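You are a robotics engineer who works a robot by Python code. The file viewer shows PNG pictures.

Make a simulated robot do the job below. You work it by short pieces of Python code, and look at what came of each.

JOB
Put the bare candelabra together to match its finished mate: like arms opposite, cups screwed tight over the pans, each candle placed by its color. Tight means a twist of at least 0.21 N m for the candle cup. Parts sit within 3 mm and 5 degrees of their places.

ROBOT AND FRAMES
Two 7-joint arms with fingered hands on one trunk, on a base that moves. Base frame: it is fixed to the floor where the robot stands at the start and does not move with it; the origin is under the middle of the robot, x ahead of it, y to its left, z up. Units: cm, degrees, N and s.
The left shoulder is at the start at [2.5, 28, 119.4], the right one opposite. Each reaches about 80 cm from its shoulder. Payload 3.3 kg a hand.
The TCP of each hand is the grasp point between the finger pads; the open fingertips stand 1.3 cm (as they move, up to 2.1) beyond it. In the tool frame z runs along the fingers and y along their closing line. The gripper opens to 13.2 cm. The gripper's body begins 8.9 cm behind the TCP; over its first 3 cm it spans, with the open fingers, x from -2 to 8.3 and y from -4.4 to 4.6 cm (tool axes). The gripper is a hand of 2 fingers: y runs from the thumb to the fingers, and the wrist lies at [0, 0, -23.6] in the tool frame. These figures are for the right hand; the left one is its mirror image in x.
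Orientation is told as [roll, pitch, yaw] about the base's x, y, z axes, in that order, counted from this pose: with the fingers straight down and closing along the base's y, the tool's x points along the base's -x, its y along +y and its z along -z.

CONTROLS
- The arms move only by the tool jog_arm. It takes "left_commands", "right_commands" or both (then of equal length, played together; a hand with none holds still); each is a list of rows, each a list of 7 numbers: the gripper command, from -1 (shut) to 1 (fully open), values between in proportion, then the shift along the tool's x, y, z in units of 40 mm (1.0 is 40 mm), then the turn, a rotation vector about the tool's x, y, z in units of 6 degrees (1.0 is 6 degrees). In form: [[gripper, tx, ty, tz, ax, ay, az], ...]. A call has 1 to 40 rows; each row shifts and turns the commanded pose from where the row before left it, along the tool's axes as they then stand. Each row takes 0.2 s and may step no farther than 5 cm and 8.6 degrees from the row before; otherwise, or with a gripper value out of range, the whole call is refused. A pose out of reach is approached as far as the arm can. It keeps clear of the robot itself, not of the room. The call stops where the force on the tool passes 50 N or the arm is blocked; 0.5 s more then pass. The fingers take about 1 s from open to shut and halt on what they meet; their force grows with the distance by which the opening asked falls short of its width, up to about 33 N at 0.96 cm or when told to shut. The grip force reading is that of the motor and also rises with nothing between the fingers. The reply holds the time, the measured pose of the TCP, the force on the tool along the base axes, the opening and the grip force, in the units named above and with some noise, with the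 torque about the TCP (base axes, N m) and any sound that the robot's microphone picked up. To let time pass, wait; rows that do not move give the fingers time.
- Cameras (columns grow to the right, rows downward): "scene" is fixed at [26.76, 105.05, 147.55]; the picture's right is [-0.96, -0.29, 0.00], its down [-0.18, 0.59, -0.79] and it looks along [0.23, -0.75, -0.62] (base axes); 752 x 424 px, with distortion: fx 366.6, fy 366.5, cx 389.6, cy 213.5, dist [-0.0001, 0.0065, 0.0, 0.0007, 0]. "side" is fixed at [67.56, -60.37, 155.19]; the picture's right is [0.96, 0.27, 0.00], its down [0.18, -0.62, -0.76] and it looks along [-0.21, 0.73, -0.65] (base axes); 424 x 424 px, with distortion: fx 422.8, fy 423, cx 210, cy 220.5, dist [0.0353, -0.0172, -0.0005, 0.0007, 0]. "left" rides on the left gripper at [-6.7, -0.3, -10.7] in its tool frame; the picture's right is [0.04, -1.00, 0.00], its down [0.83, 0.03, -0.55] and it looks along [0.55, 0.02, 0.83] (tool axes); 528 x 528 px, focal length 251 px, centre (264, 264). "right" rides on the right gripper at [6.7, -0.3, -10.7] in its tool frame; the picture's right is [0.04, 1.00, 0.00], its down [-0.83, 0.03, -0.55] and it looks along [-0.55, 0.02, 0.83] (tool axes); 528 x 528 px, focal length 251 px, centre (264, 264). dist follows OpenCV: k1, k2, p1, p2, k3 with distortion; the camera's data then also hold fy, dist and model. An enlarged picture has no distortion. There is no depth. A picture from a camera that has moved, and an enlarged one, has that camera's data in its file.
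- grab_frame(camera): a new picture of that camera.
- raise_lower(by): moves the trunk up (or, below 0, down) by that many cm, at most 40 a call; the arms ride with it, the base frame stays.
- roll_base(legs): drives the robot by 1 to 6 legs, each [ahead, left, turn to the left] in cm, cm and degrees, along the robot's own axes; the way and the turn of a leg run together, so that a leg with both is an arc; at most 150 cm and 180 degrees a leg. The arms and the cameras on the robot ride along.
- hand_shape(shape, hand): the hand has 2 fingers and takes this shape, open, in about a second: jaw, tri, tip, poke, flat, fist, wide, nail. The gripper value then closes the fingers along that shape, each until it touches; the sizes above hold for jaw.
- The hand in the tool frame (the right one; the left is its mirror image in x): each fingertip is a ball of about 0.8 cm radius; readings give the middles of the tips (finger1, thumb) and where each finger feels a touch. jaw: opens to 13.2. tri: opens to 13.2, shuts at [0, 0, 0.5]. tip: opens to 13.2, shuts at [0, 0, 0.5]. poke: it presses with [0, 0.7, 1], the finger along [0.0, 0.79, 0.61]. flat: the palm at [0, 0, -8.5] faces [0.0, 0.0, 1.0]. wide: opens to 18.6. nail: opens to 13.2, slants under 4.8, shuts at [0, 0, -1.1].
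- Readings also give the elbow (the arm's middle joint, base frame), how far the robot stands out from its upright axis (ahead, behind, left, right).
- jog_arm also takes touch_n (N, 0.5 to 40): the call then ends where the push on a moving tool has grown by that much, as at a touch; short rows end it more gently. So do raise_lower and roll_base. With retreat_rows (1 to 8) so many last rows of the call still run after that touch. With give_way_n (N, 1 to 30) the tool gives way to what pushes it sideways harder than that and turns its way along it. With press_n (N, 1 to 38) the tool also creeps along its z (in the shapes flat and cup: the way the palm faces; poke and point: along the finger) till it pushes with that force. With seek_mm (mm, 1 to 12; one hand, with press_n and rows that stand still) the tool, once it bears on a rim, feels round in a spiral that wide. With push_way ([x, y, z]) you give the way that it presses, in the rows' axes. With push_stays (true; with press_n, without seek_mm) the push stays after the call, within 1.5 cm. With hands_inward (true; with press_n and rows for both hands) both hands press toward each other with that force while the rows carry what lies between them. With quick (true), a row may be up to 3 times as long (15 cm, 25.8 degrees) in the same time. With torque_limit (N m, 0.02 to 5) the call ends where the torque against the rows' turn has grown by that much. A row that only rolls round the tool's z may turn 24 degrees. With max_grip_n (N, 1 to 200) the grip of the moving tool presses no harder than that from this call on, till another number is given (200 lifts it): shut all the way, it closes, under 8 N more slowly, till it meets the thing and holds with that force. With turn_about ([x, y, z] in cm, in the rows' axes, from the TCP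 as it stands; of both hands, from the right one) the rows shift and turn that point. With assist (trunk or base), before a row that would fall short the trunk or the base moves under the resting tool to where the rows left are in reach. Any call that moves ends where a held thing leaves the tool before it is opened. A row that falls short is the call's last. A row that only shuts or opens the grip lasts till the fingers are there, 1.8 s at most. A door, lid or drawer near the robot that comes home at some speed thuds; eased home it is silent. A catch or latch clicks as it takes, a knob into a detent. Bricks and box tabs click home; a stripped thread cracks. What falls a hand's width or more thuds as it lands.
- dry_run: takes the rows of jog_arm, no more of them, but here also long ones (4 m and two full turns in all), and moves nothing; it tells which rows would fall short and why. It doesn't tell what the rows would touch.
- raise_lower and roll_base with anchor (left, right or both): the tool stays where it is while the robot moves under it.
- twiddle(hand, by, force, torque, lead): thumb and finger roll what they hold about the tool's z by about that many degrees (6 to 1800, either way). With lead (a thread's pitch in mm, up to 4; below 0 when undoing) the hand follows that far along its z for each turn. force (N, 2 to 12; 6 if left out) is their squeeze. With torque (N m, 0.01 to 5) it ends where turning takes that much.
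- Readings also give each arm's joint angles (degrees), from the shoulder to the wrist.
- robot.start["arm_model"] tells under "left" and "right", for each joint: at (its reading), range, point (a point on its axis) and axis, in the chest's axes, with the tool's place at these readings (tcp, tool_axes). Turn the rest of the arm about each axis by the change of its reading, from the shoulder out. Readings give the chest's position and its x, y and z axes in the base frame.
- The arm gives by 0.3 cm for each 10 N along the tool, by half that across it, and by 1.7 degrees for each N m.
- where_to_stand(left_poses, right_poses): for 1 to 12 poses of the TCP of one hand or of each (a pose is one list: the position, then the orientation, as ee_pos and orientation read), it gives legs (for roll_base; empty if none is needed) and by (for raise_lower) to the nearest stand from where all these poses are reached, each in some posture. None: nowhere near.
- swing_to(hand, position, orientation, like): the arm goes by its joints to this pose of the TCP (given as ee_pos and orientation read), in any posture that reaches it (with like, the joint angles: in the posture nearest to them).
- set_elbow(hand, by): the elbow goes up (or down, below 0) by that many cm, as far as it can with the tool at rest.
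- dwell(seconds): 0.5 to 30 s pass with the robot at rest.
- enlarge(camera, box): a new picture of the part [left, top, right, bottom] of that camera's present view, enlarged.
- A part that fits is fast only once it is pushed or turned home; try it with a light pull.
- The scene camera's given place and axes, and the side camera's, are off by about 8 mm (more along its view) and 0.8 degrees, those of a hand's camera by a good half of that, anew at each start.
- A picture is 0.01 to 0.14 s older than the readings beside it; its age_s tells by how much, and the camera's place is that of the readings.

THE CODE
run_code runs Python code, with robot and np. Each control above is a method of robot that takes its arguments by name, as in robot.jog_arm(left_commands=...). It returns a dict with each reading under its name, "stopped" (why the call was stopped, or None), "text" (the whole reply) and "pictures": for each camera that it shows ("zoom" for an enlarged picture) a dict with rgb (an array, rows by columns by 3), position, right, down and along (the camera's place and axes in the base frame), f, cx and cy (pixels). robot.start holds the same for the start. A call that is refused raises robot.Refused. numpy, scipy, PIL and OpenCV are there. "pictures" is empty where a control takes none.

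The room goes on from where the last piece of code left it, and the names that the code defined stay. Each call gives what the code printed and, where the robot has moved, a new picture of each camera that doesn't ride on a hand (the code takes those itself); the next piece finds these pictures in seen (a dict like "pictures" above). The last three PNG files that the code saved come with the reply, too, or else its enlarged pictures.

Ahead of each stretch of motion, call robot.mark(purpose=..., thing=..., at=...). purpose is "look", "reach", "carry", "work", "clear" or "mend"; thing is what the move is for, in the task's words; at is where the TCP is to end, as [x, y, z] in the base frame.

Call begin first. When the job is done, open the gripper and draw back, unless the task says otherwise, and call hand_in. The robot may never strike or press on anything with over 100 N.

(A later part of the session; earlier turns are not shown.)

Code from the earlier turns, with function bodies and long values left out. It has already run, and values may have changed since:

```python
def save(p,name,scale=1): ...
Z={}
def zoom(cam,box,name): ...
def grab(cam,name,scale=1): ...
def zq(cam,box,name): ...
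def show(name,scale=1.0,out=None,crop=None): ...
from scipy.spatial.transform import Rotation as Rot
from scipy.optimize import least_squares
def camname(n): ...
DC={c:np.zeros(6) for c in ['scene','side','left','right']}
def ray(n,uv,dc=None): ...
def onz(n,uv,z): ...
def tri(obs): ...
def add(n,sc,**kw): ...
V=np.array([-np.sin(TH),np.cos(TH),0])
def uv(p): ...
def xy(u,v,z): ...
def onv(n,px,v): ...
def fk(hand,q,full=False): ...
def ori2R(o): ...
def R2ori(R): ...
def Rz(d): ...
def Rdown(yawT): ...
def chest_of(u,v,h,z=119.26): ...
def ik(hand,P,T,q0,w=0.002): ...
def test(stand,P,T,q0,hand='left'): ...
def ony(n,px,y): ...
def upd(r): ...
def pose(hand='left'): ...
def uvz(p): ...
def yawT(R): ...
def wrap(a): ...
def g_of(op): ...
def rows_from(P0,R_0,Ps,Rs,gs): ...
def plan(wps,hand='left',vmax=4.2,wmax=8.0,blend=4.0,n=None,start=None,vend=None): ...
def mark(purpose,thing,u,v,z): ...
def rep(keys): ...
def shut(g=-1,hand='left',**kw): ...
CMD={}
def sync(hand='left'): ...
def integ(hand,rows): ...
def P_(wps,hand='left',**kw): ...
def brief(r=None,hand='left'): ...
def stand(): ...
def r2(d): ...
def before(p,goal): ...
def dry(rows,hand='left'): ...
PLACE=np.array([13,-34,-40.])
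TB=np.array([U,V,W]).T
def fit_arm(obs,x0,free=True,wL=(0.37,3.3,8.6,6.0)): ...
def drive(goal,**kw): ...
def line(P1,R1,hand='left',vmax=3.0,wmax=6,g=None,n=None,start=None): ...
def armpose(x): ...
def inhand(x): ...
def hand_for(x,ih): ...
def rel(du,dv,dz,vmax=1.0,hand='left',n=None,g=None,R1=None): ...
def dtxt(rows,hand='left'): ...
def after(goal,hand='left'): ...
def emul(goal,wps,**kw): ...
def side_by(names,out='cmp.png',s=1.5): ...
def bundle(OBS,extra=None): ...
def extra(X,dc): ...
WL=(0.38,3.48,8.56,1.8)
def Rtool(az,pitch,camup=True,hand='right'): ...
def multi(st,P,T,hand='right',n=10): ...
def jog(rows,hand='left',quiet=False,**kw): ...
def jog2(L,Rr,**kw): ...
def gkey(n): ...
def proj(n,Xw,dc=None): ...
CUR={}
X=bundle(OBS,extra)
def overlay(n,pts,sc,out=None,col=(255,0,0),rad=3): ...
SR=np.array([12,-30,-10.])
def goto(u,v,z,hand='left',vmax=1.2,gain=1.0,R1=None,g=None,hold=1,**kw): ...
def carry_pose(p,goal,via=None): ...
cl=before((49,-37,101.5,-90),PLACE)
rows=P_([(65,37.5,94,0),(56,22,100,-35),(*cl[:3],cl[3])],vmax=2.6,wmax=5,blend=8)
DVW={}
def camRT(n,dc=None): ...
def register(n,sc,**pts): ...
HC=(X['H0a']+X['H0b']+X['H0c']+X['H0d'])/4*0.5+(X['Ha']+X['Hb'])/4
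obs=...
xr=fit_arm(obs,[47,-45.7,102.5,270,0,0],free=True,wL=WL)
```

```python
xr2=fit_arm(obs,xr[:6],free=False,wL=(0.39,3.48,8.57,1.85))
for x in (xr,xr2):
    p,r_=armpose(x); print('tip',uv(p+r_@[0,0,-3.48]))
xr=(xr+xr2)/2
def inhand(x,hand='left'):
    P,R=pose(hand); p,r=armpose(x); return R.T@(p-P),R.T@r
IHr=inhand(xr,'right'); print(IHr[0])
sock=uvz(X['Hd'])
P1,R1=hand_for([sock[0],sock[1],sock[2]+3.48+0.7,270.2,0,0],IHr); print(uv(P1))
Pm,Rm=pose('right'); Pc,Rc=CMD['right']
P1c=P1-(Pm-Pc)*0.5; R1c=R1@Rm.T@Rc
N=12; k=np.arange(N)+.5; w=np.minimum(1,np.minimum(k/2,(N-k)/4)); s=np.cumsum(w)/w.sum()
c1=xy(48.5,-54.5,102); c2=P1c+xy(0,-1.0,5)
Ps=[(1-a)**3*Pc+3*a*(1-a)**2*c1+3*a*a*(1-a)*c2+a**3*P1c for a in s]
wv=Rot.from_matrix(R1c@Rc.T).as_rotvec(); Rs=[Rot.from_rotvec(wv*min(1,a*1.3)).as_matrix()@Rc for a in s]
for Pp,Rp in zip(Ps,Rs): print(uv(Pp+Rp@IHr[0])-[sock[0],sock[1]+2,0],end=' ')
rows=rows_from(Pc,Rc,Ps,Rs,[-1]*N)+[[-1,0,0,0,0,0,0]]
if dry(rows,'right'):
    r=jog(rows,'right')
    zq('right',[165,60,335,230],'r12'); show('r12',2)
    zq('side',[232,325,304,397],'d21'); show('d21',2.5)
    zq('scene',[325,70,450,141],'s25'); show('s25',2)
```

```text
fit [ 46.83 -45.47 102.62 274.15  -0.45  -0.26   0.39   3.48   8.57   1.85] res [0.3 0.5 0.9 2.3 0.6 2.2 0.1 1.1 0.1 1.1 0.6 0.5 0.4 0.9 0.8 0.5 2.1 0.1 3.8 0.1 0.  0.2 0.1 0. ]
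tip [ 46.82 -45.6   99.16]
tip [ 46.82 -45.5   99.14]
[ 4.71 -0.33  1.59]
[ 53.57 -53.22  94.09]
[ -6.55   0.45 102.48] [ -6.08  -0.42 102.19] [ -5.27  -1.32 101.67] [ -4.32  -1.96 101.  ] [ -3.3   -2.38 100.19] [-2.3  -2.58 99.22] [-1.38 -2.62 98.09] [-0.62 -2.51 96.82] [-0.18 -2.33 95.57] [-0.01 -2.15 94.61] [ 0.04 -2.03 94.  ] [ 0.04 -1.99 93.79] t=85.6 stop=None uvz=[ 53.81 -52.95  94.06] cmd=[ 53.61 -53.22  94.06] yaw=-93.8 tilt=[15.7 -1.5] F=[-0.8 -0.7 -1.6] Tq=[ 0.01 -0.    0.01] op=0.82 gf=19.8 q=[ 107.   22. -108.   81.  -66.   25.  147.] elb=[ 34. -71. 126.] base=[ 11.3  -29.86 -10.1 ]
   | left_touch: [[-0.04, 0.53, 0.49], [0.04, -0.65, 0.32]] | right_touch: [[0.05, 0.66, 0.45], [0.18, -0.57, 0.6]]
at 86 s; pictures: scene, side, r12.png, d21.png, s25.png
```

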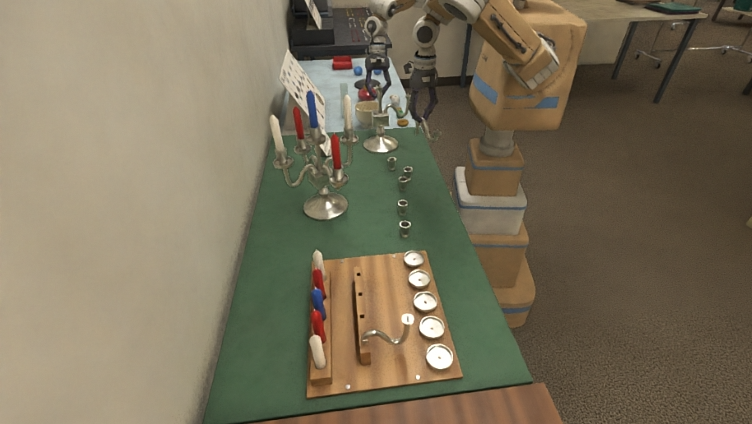

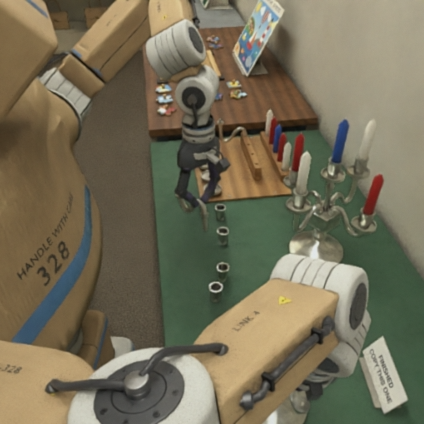

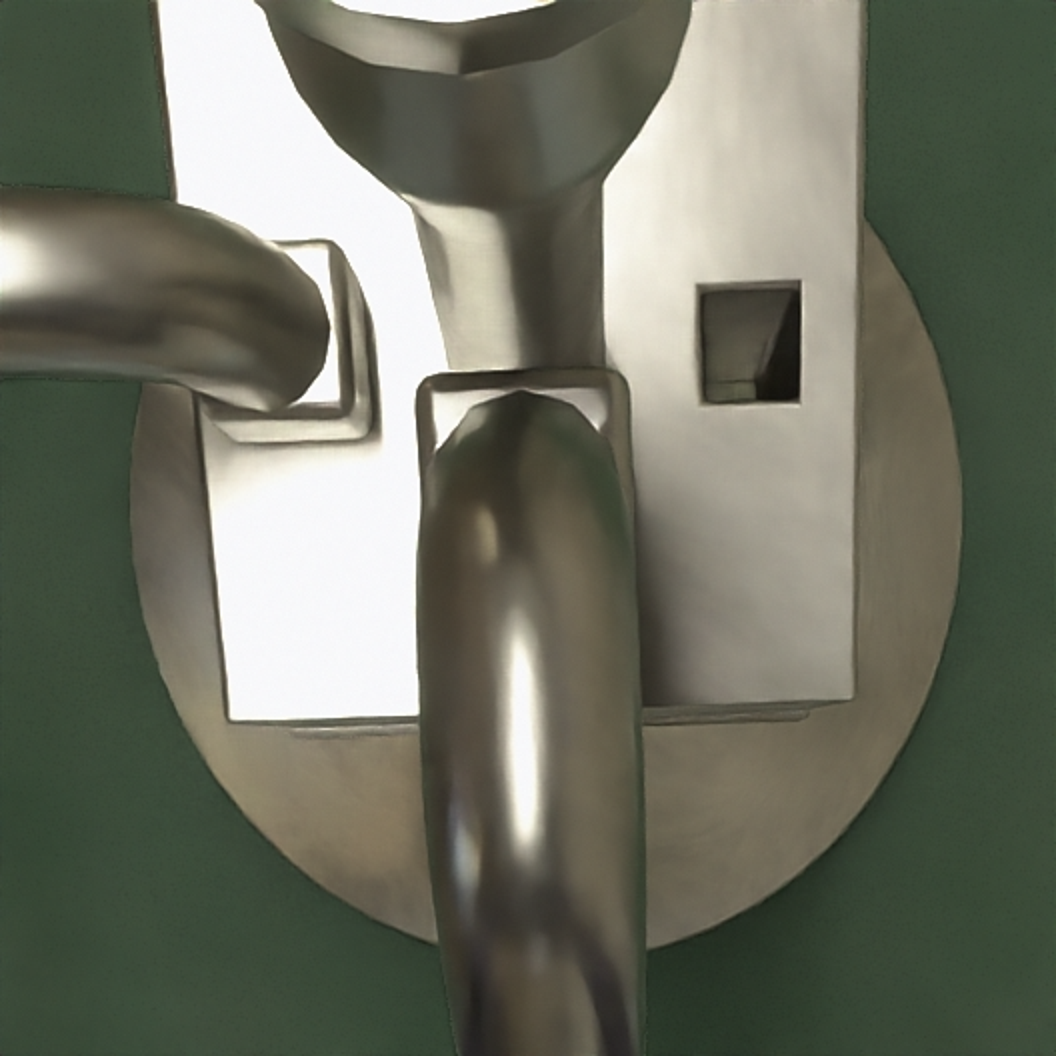

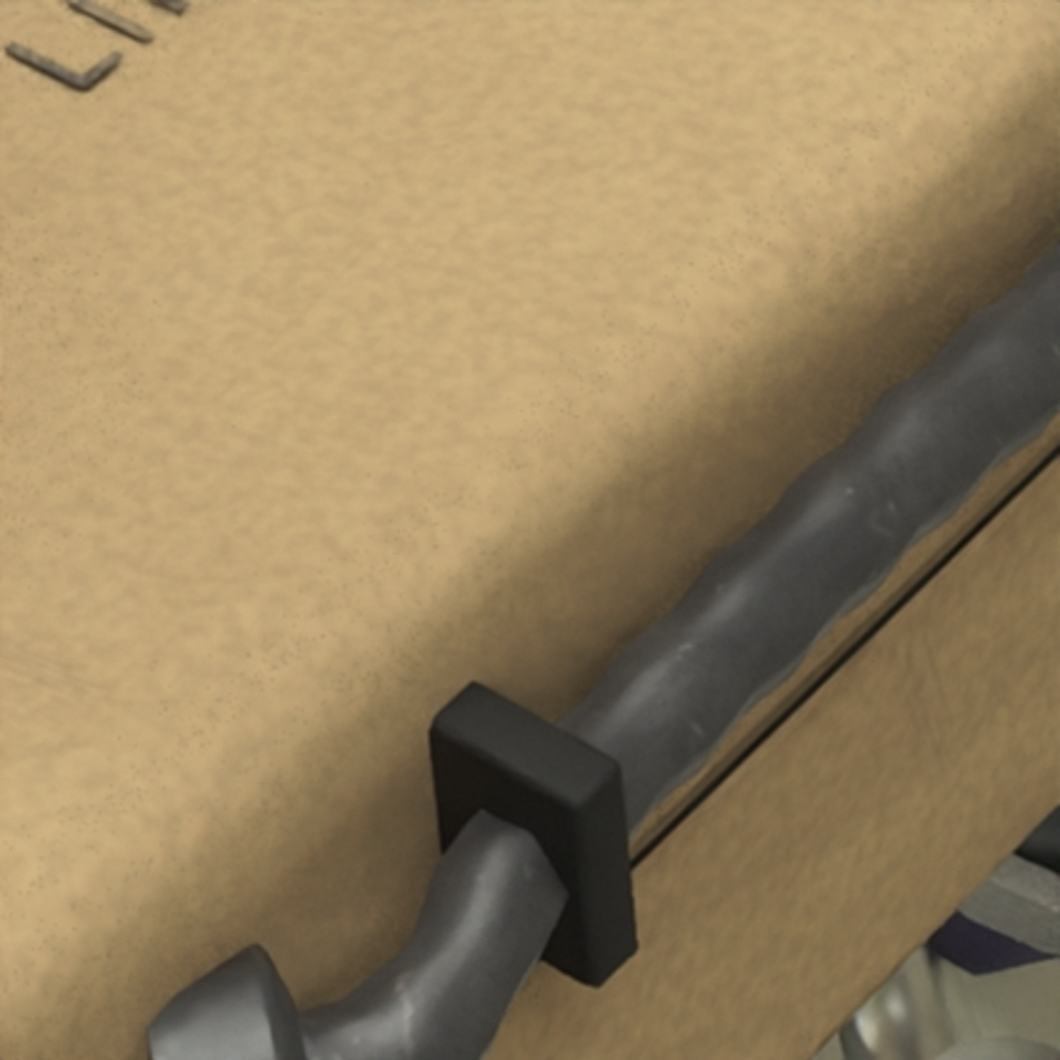

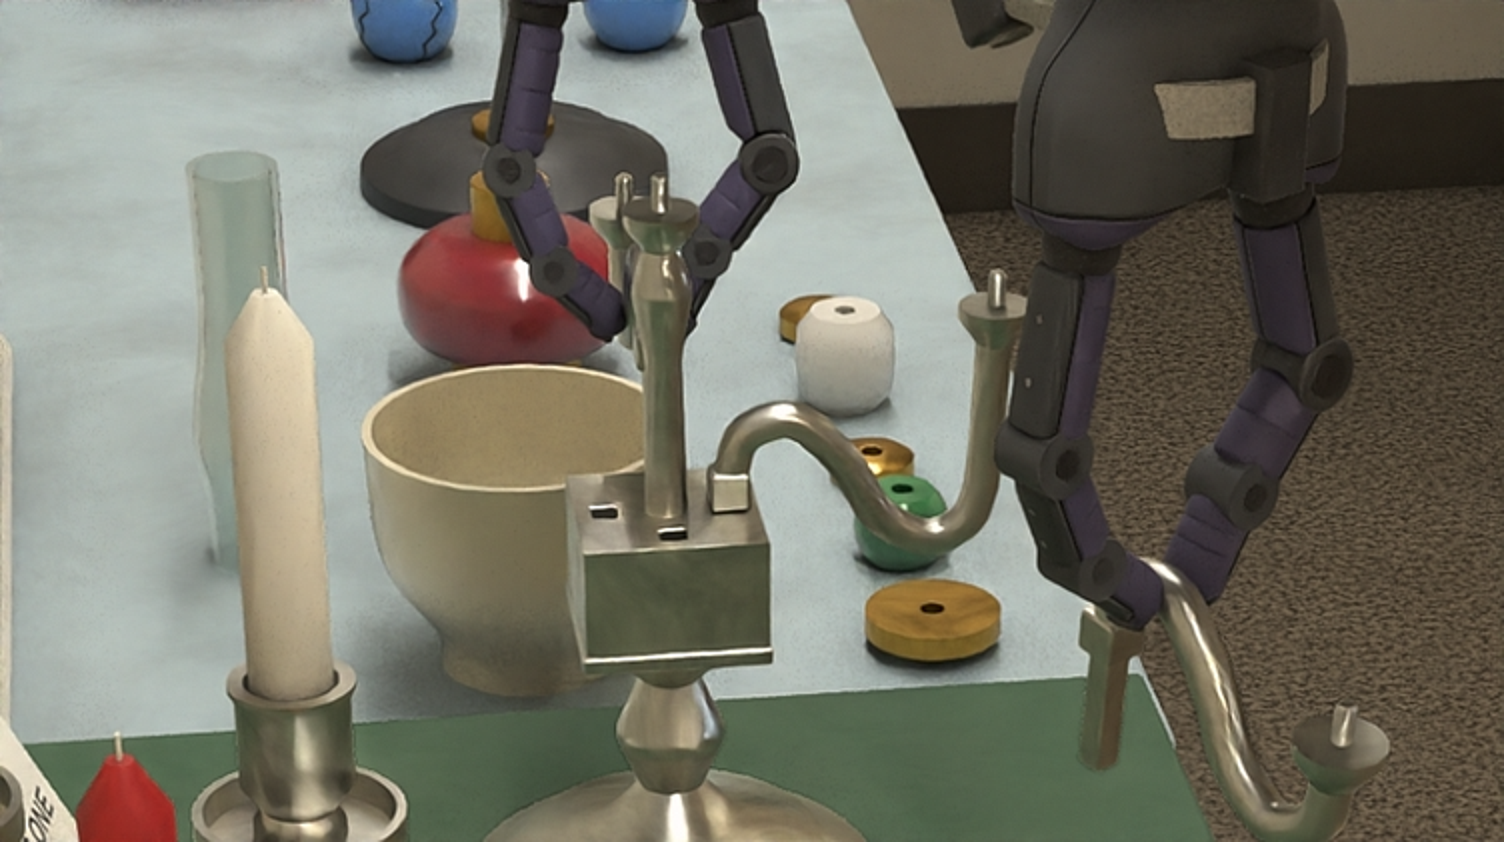

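```python
def incam(x,n):
    R,t=camRT(n); p,r=armpose(x); return R.T@(p-t),R.T@r
def fromcam(ic,n):
    R,t=camRT(n); return t+R@ic[0],R@ic[1]
def report(p,r,sock):
    tip=uvz(p+r@[0,0,-3.48]); e=Rot.from_matrix(TB.T@r).as_euler('ZYX',degrees=True)
    print('collar-sock',(uvz(p)-sock).round(2),'tip-sock',(tip-sock).round(2),'ypr',e.round(1)); return tip-sock
ICr=incam(xr,'r10')
register('r12',2,Ha=(751,342),H0a=(853,698),H0b=(229,721))
p,r_=fromcam(ICr,'r12'); off=report(p,r_,sock)
print(proj('r12',p+r_@[-.63,0,.95])*2, proj('s25',p+r_@[8.57,0,1.78+1.15])*2)
```

```text
view shift uvz [-0.22 -0.2  -0.25] [-0.13 -0.05 -0.15] res [0.6 1.4 0.9 1.3 0.4 0. ]
collar-sock [0.06 0.14 4.24] tip-sock [0.05 0.14 0.76] ypr [-89.7   0.   -0.1]
[518.61 373.51] [622.71 172.09]
at 86 s; pictures: none, as the robot has not moved
```

```python
Pref=uvz(pose('right')[0])-(off+[0.02,0,0])   # hand reading at which the tip is in the mouth
print('goal reading',Pref)
r=jog(rel(0,-0.03,-0.5,hand='right',n=2)+rel(0,0,0,hand='right',n=1),'right',quiet=True)
print(uvz(pose('right')[0])-Pref)
zq('right',[165,60,335,230],'r13'); show('r13',2)
```

```text
goal reading [ 53.74 -53.09  93.3 ]
[-0.07  0.01  0.38]
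at 86 s; pictures: scene, side, r13.png
```

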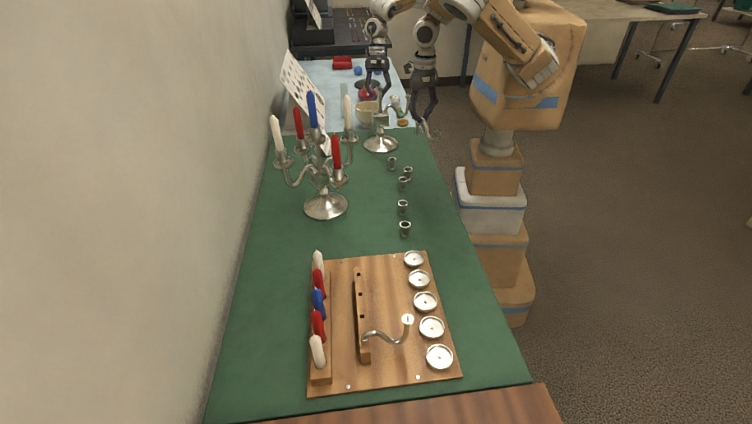

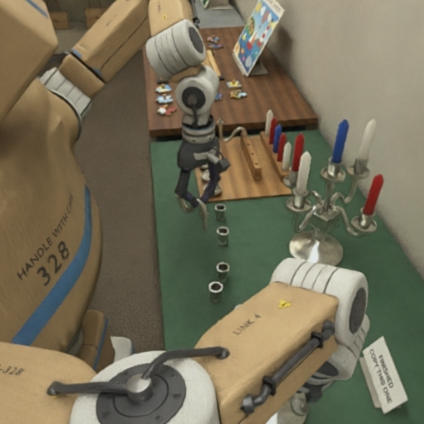

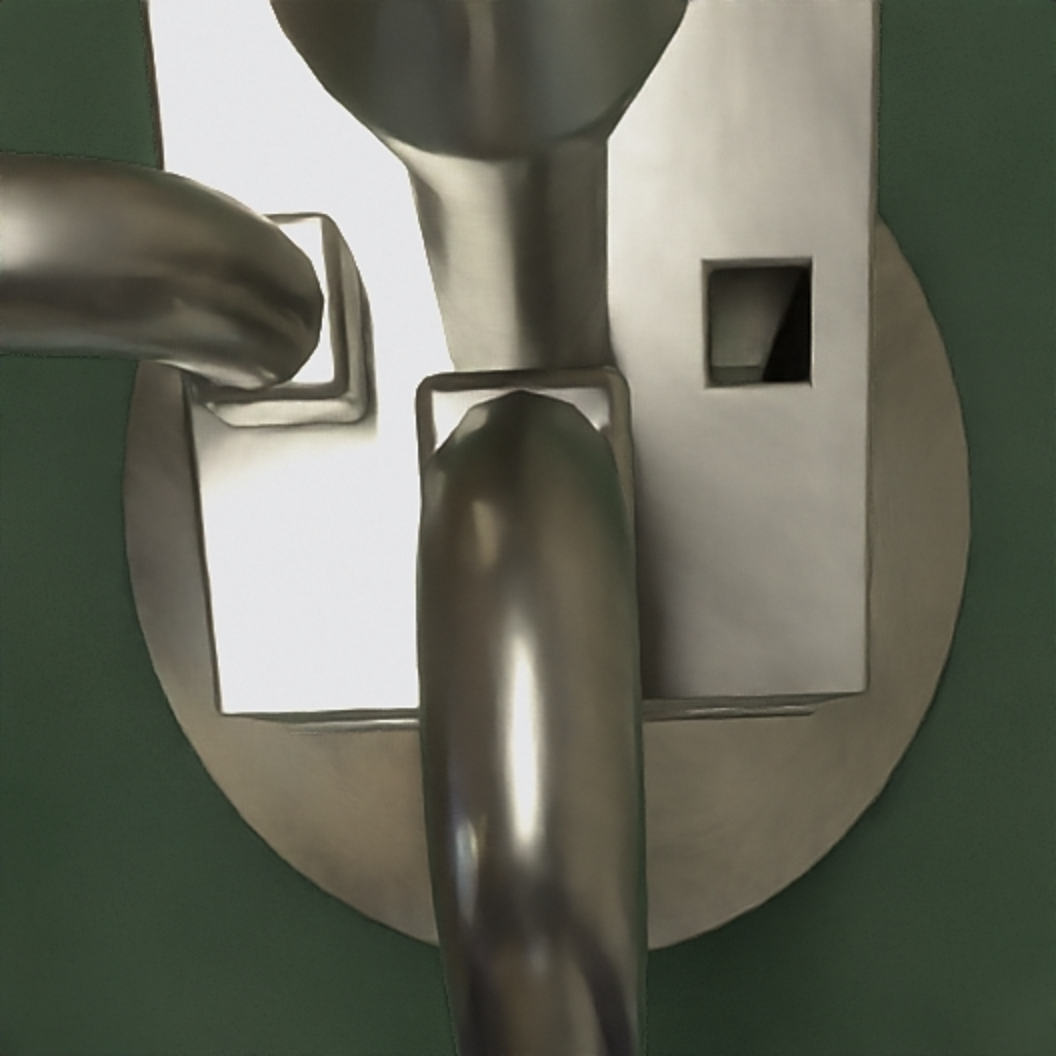

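```python
register('r13',2,Ha=(758,323),H0a=(865,690),H0b=(220,712))
p,r_=fromcam(ICr,'r13'); off=report(p,r_,sock)+[0.02,0,0]
if np.abs(off[:2]).max()<0.12:
    r=jog(rel(-off[0]+0.01,-off[1]+0.02,-off[2]-0.45,hand='right',vmax=0.25)+rel(0,0,0,hand='right',n=1),'right',touch_n=2.5)
    zq('right',[165,60,335,230],'r14'); side_by(['r13','r14'])
```

```text
view shift uvz [-0.18 -0.2  -0.07] [-0.1  -0.04 -0.14] res [0.1 0.8 0.3 1.2 0.4 0.4]
collar-sock [0.04 0.08 3.78] tip-sock [0.03 0.08 0.3 ] ypr [-89.6   0.   -0.1]
t=88.4 stop=None uvz=[ 53.58 -53.17  92.91] cmd=[ 53.57 -53.31  92.81] yaw=-93.8 tilt=[15.6 -1.4] F=[ 0.4  0.2 -0.2] Tq=[-0.06 -0.02 -0.05] op=0.82 gf=19.8 q=[ 106.   23. -108.   82.  -65.   23.  146.] elb=[ 34. -71. 126.] base=[ 11.3  -29.86 -10.1 ]
   | left_touch: [[0.0, 0.49, 0.53], [-0.02, -0.7, 0.39]] | right_touch: [[0.04, 0.58, 0.55], [0.14, -0.56, 0.54]]
at 88 s; pictures: scene, side, cmp.png
```

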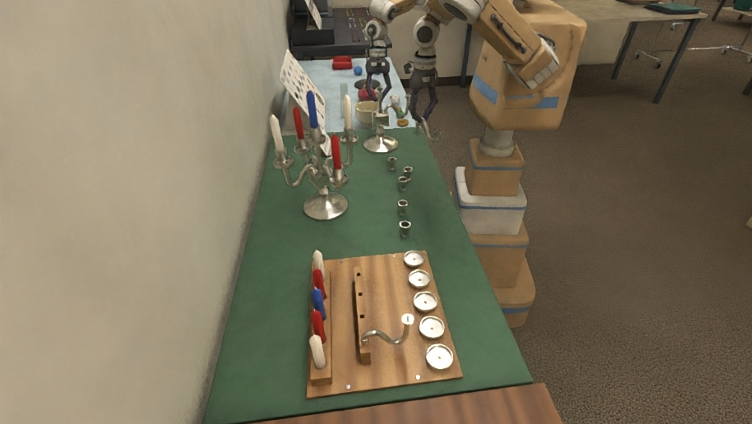

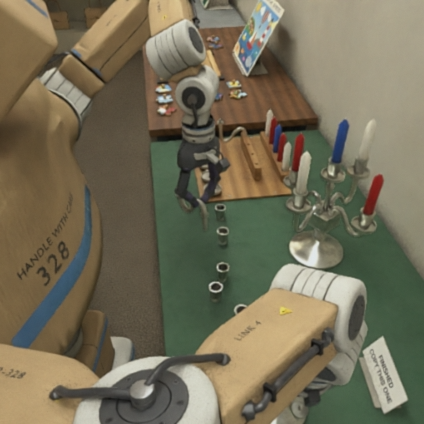

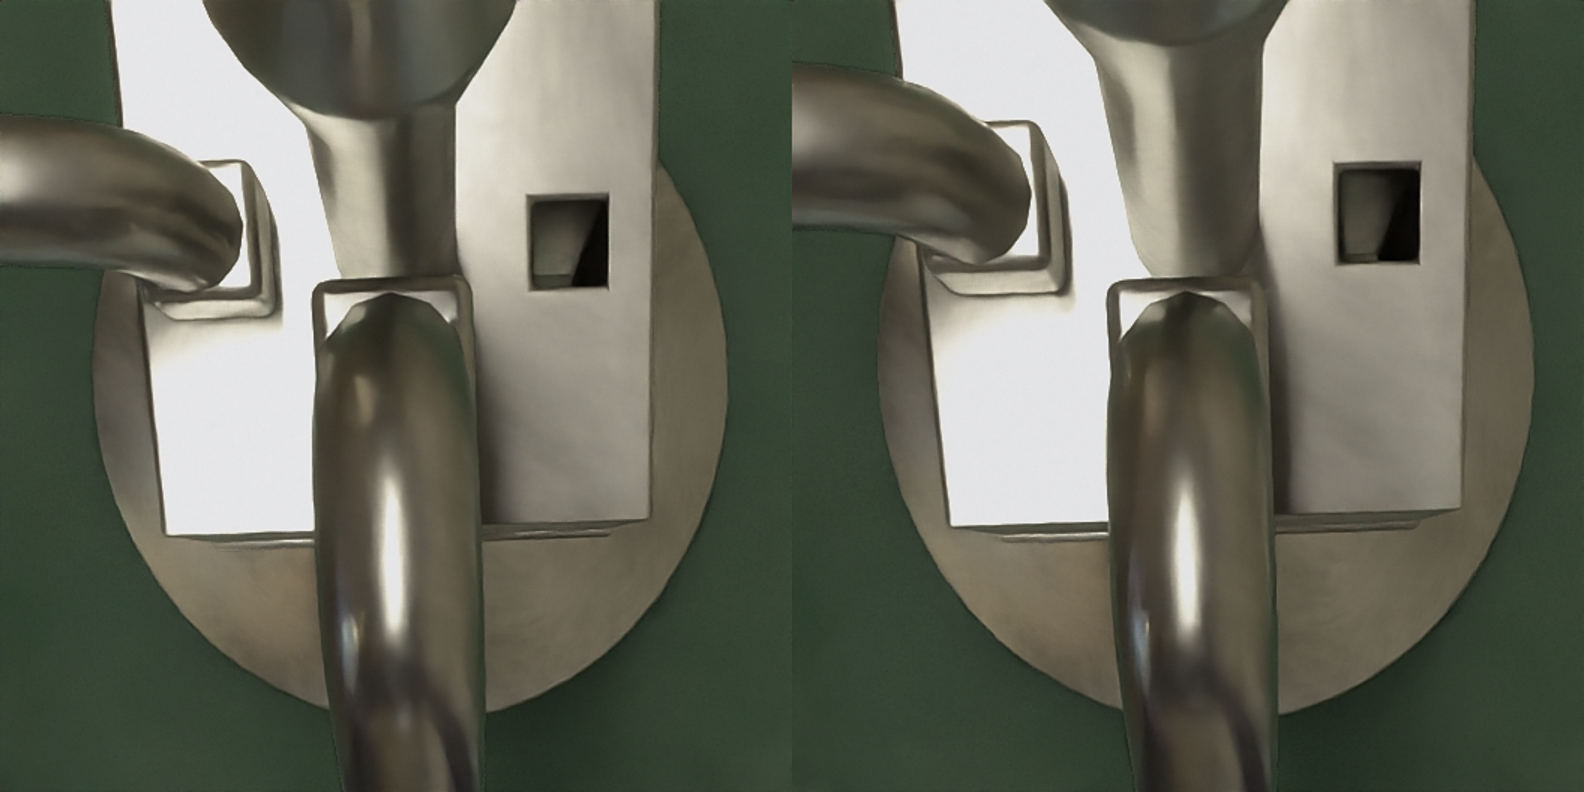

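```python
zq('right',[215,300,305,390],'r15'); side_by(['r11','r15'],s=1.2)
zq('scene',[340,75,420,120],'s26'); show('s26',1.5)
print(Z['r15']['f'])
```

```text
1472.0
at 88 s; pictures: cmp.png, s26.png
```

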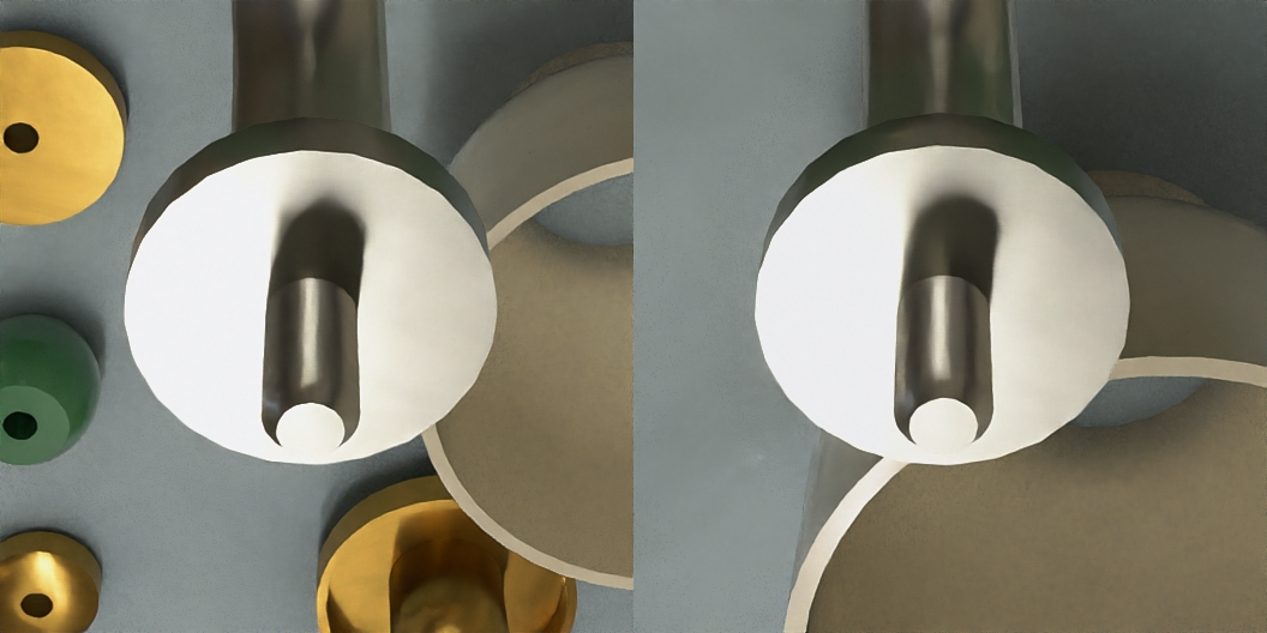

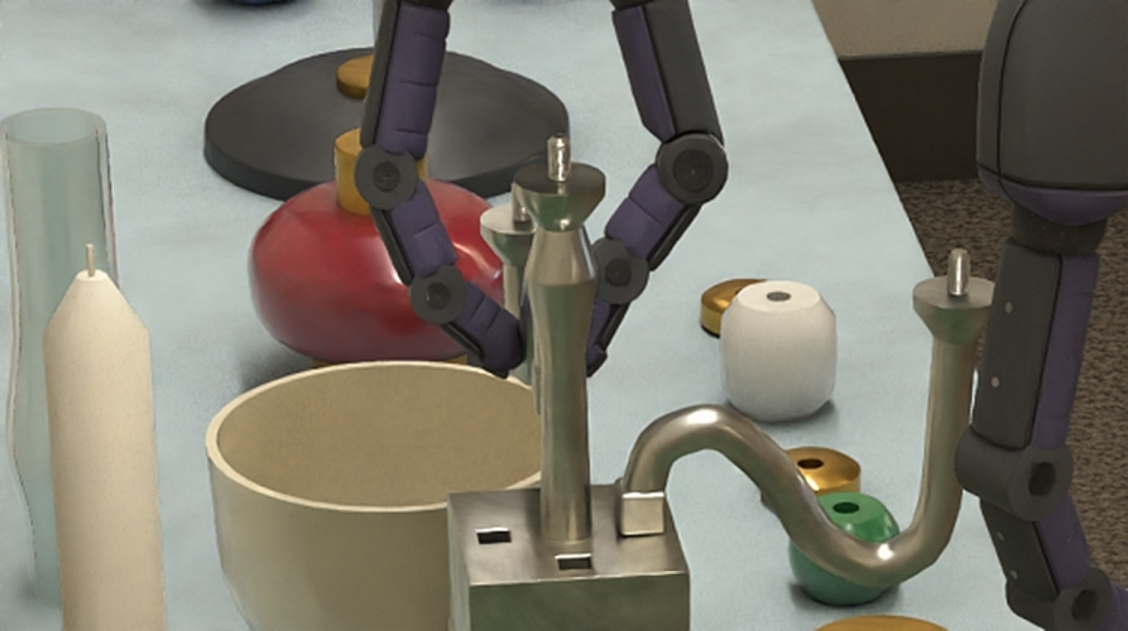

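```python
mark('work','low arm',53.7,-53.1,89.9)
P,R=CMD['right']; Pm=P+xy(0.09,0.06,-0.4)
rows=line(Pm,R,'right',n=2)+line(Pm+xy(0,0,-3.0),R,'right',vmax=0.4,start=(Pm,R))
r=jog(rows,'right',touch_n=5)
zq('right',[165,60,335,230],'r16'); show('r16',1.5)
zq('scene',[340,75,420,120],'s27'); show('s27',1.5)
```

```text
t=91.2 stop=stopped in row 12 (right hand): the force on the tool changed by as much as was asked; the commanded pose now lies on the row's line, as far along as the tool got uvz=[ 53.67 -53.07  90.08] cmd=[ 53.66 -53.25  90.09] yaw=-93.9 tilt=[15.7 -1.5] F=[-0.5 -0.4 -0.4] Tq=[ 0.01 -0.03  0.07] op=0.83 gf=20.3 q=[ 103.   22. -111.   81.  -62.   22.  146.] elb=[ 35. -71. 124.] base=[ 11.3  -29.86 -10.1 ]
   | left_touch: [[0.01, 0.56, 0.49], [0.03, -0.66, 0.37]] | right_touch: [[-0.04, 0.59, 0.55], [0.14, -0.6, 0.39]] | stopped in row 12 (right hand): the force on the tool changed by as much as was asked; the commanded pose now lies on the row's line, as far along as the tool got
at 91 s; pictures: scene, side, r16.png, s27.png
```

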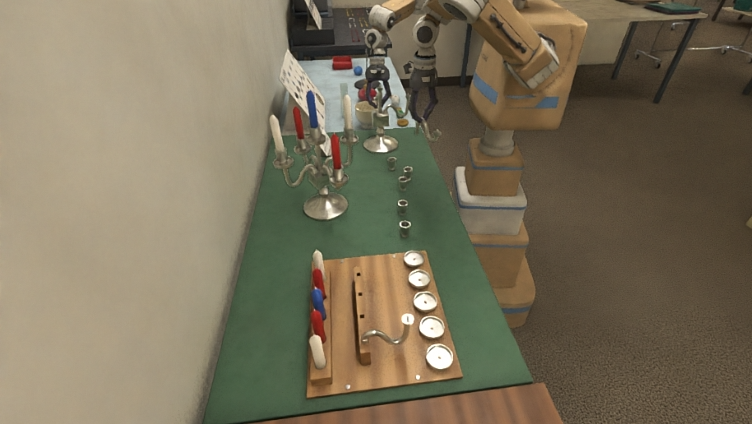

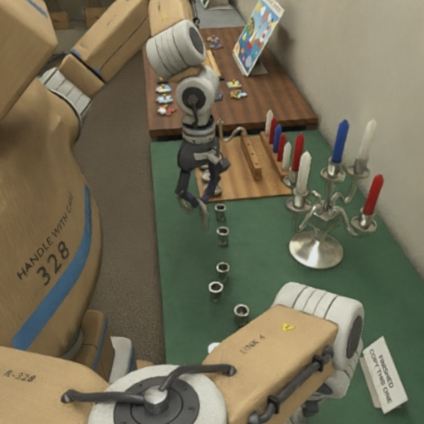

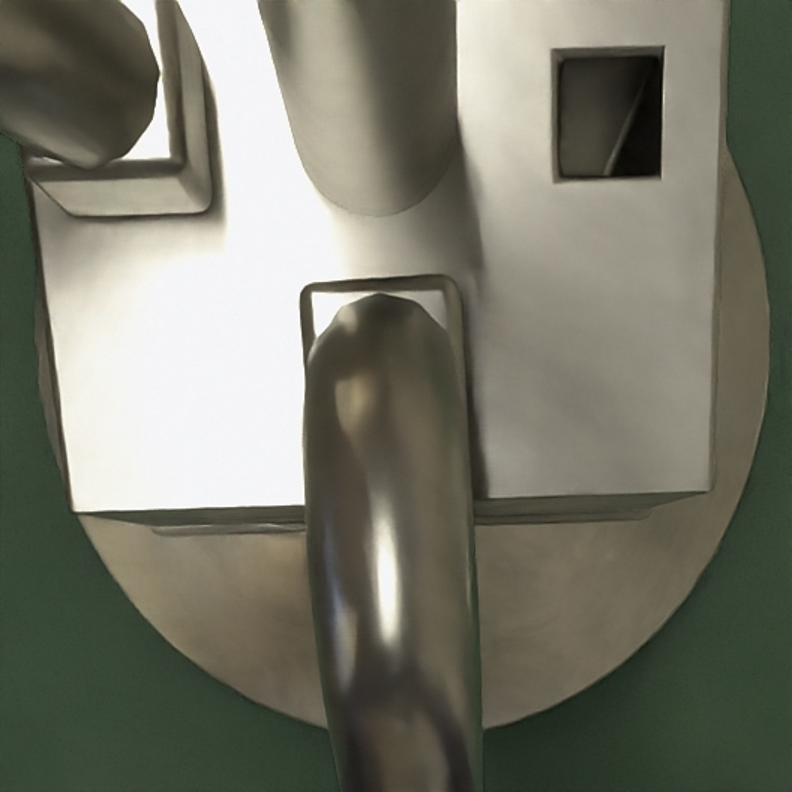

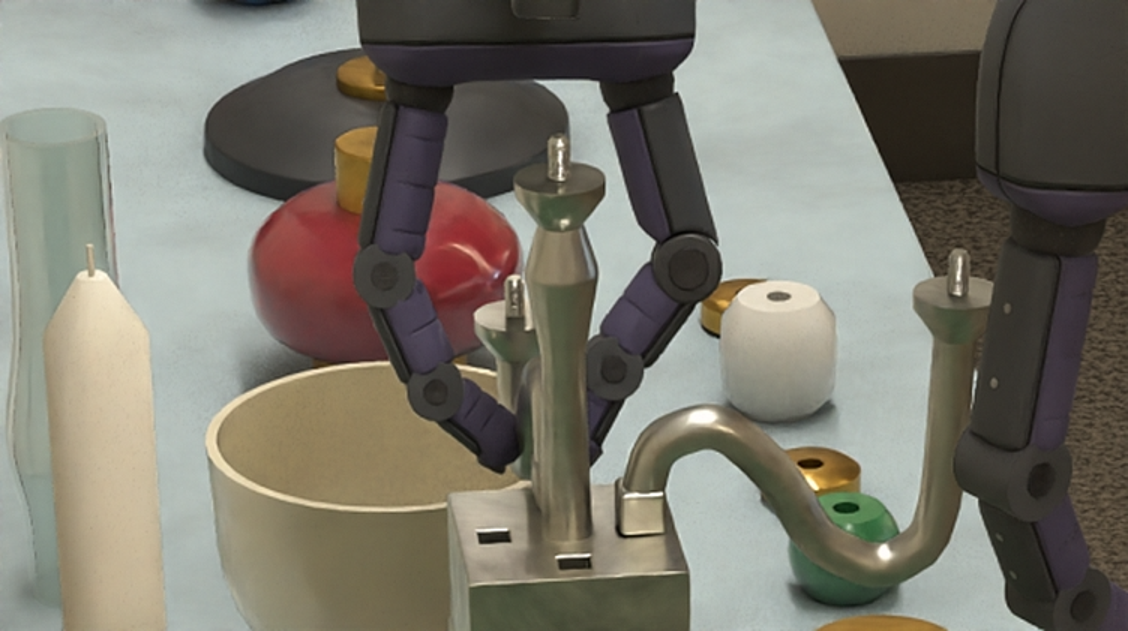

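```python
register('r16',1.5,Ha=(608,113),H0a=(709,491),H0b=(73,512))
p,r_=fromcam(ICr,'r16'); off=report(p,r_,sock)
t,d=ray('s27',np.array((512,313))/1.5); print('disc',uv(t+d*(sock[1]-8.58-t@V)/(d@V)), 'front',uv(onv('s27',np.array((957,293))/1.5,-46.35)))
```

```text
view shift uvz [-0.19 -0.14  0.01] [-0.2  -0.07 -0.23] res [0.  2.3 1.4 2.7 1.5 0.3]
collar-sock [ 0.09 -0.04  0.16] tip-sock [ 0.08 -0.05 -3.32] ypr [-89.6  -0.1  -0.2]
disc [ 53.91 -56.83  91.63] front [ 42.94 -46.35  95.69]
at 91 s; pictures: none, as the robot has not moved
```

```python
r=jog(rel(0,0,-0.2,hand='right',n=2)+rel(0,0,0,hand='right',n=2),'right')
mark('clear','low arm',42,-62,104)
r=jog([[g_of(3.6),0,0,0,0,0,0]],'right',quiet=True)
Pc,Rc=CMD['right']
N=17; k=np.arange(N)+.5; w=np.minimum(1,np.minimum(k/3,(N-k)/3)); s=np.cumsum(w)/w.sum()
b=stand(); q=b[:2]+r2(b[2])@np.array([29,-33]); P1=xy(q[0],q[1],103); print(q)
c1=Pc+xy(0,-2.5,12); c2=xy(50,-60,104)
Ps=[(1-a)**3*Pc+3*a*(1-a)**2*c1+3*a*a*(1-a)*c2+a**3*P1 for a in s]
e=np.clip((s-0.25)/0.75,0,1)
Rs=[Rtool(86.2+45*a,74.3+15.7*a) for a in e]
Rs=[Rp@Rot.from_rotvec(Rot.from_matrix(Rtool(86.2,74.3).T@Rc).as_rotvec()*(1-a)).as_matrix() for Rp,a in zip(Rs,s)]
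rows=rows_from(Pc,Rc,Ps,Rs,[g_of(3.6)]*N)
if dry(rows,'right'):
    r=jog(rows,'right')
    zq('scene',[340,75,420,120],'s28'); show('s28',1.5)
    print('disc',proj('s28',xy(sock[0],sock[1]-8.58,91.5))*1.5)
```

```text
t=92.1 stop=None uvz=[ 53.64 -53.07  90.03] cmd=[ 53.66 -53.25  89.89] yaw=-93.9 tilt=[15.7 -1.6] F=[-0.8 -1.2  3. ] Tq=[-0.01  0.02  0.01] op=0.84 gf=19.6 q=[ 103.   22. -111.   81.  -62.   22.  146.] elb=[ 35. -71. 124.] base=[ 11.3  -29.86 -10.1 ]
   | left_mean force: [0.1, 0.33, -1.12] | left_touch: [[-0.06, 0.49, 0.5], [0.09, -0.73, 0.48]] | right_mean force: [0.21, -1.59, 2.8] | right_touch: [[-0.05, 0.6, 0.46], [0.06, -0.5, 0.35]]
[ 34.07 -67.43]
t=98.2 stop=None uvz=[ 34.   -67.2  102.74] cmd=[ 34.07 -67.43 103.  ] yaw=-48.9 tilt=[ 0.1 -0.3] F=[ 0.9 -0.2 -0.7] Tq=[0.06 0.01 0.  ] op=3.8 gf=0.1 q=[ 146.   51. -123.  133.  -77.   31.  115.] elb=[ 18. -81. 135.] base=[ 11.3  -29.86 -10.1 ]
   | left_touch: [[-0.06, 0.52, 0.54], [-0.08, -0.7, 0.41]]
disc [523.42 316.91]
at 98 s; pictures: scene, side, s28.png
```

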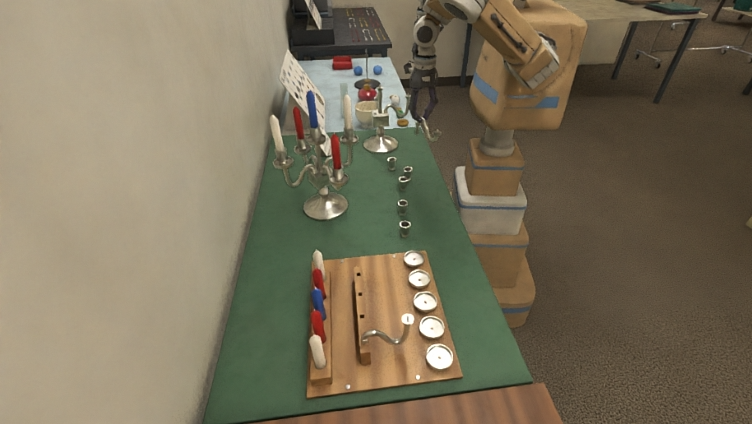

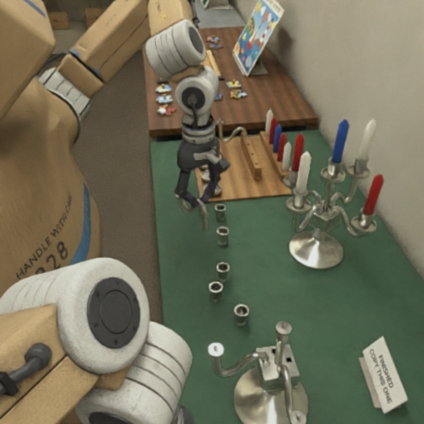

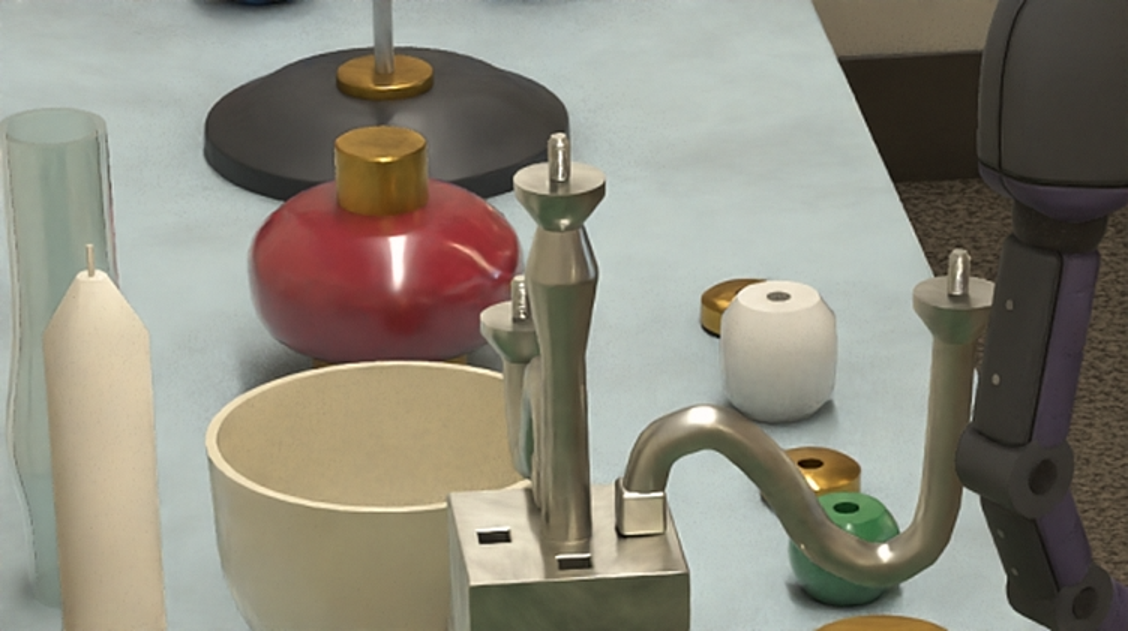

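```python
mark('carry','low arm',53.55,-42.7,93.2)
r=drive(PLACE)
zq('left',[190,130,340,380],'l26'); show('l26',2)
Pq=pose()[0]
c=proj('s0',Pq); zq('scene',[c[0]-62,c[1]-20,c[0]+63,c[1]+51],'s29'); show('s29',2)
zq('left',[110,0,290,150],'l27'); show('l27',2)
c=proj('d0',Pq); zq('side',[c[0]-50,c[1]-40,c[0]+50,c[1]+60],'d22')
```

```text
t=100.2 stop=None uvz=[ 49.34 -37.74 101.37] cmd=[ 49.38 -37.84 101.39] yaw=-90.6 tilt=[ 0.4 -0.1] F=[ 0.6  0.7 -1.5] Tq=[-0.07 -0.01  0.01] op=0.89 gf=32.7 q=[ 135.   30. -112.  130.  -67.   29. -131.] elb=[ 57. -18. 137.] base=[ 12.85 -34.23 -40.5 ]
   | left_touch: [[-0.03, 0.56, 0.41], [0.04, -0.72, 0.4]]
at 100 s; pictures: scene, side, l26.png, s29.png, l27.png
```

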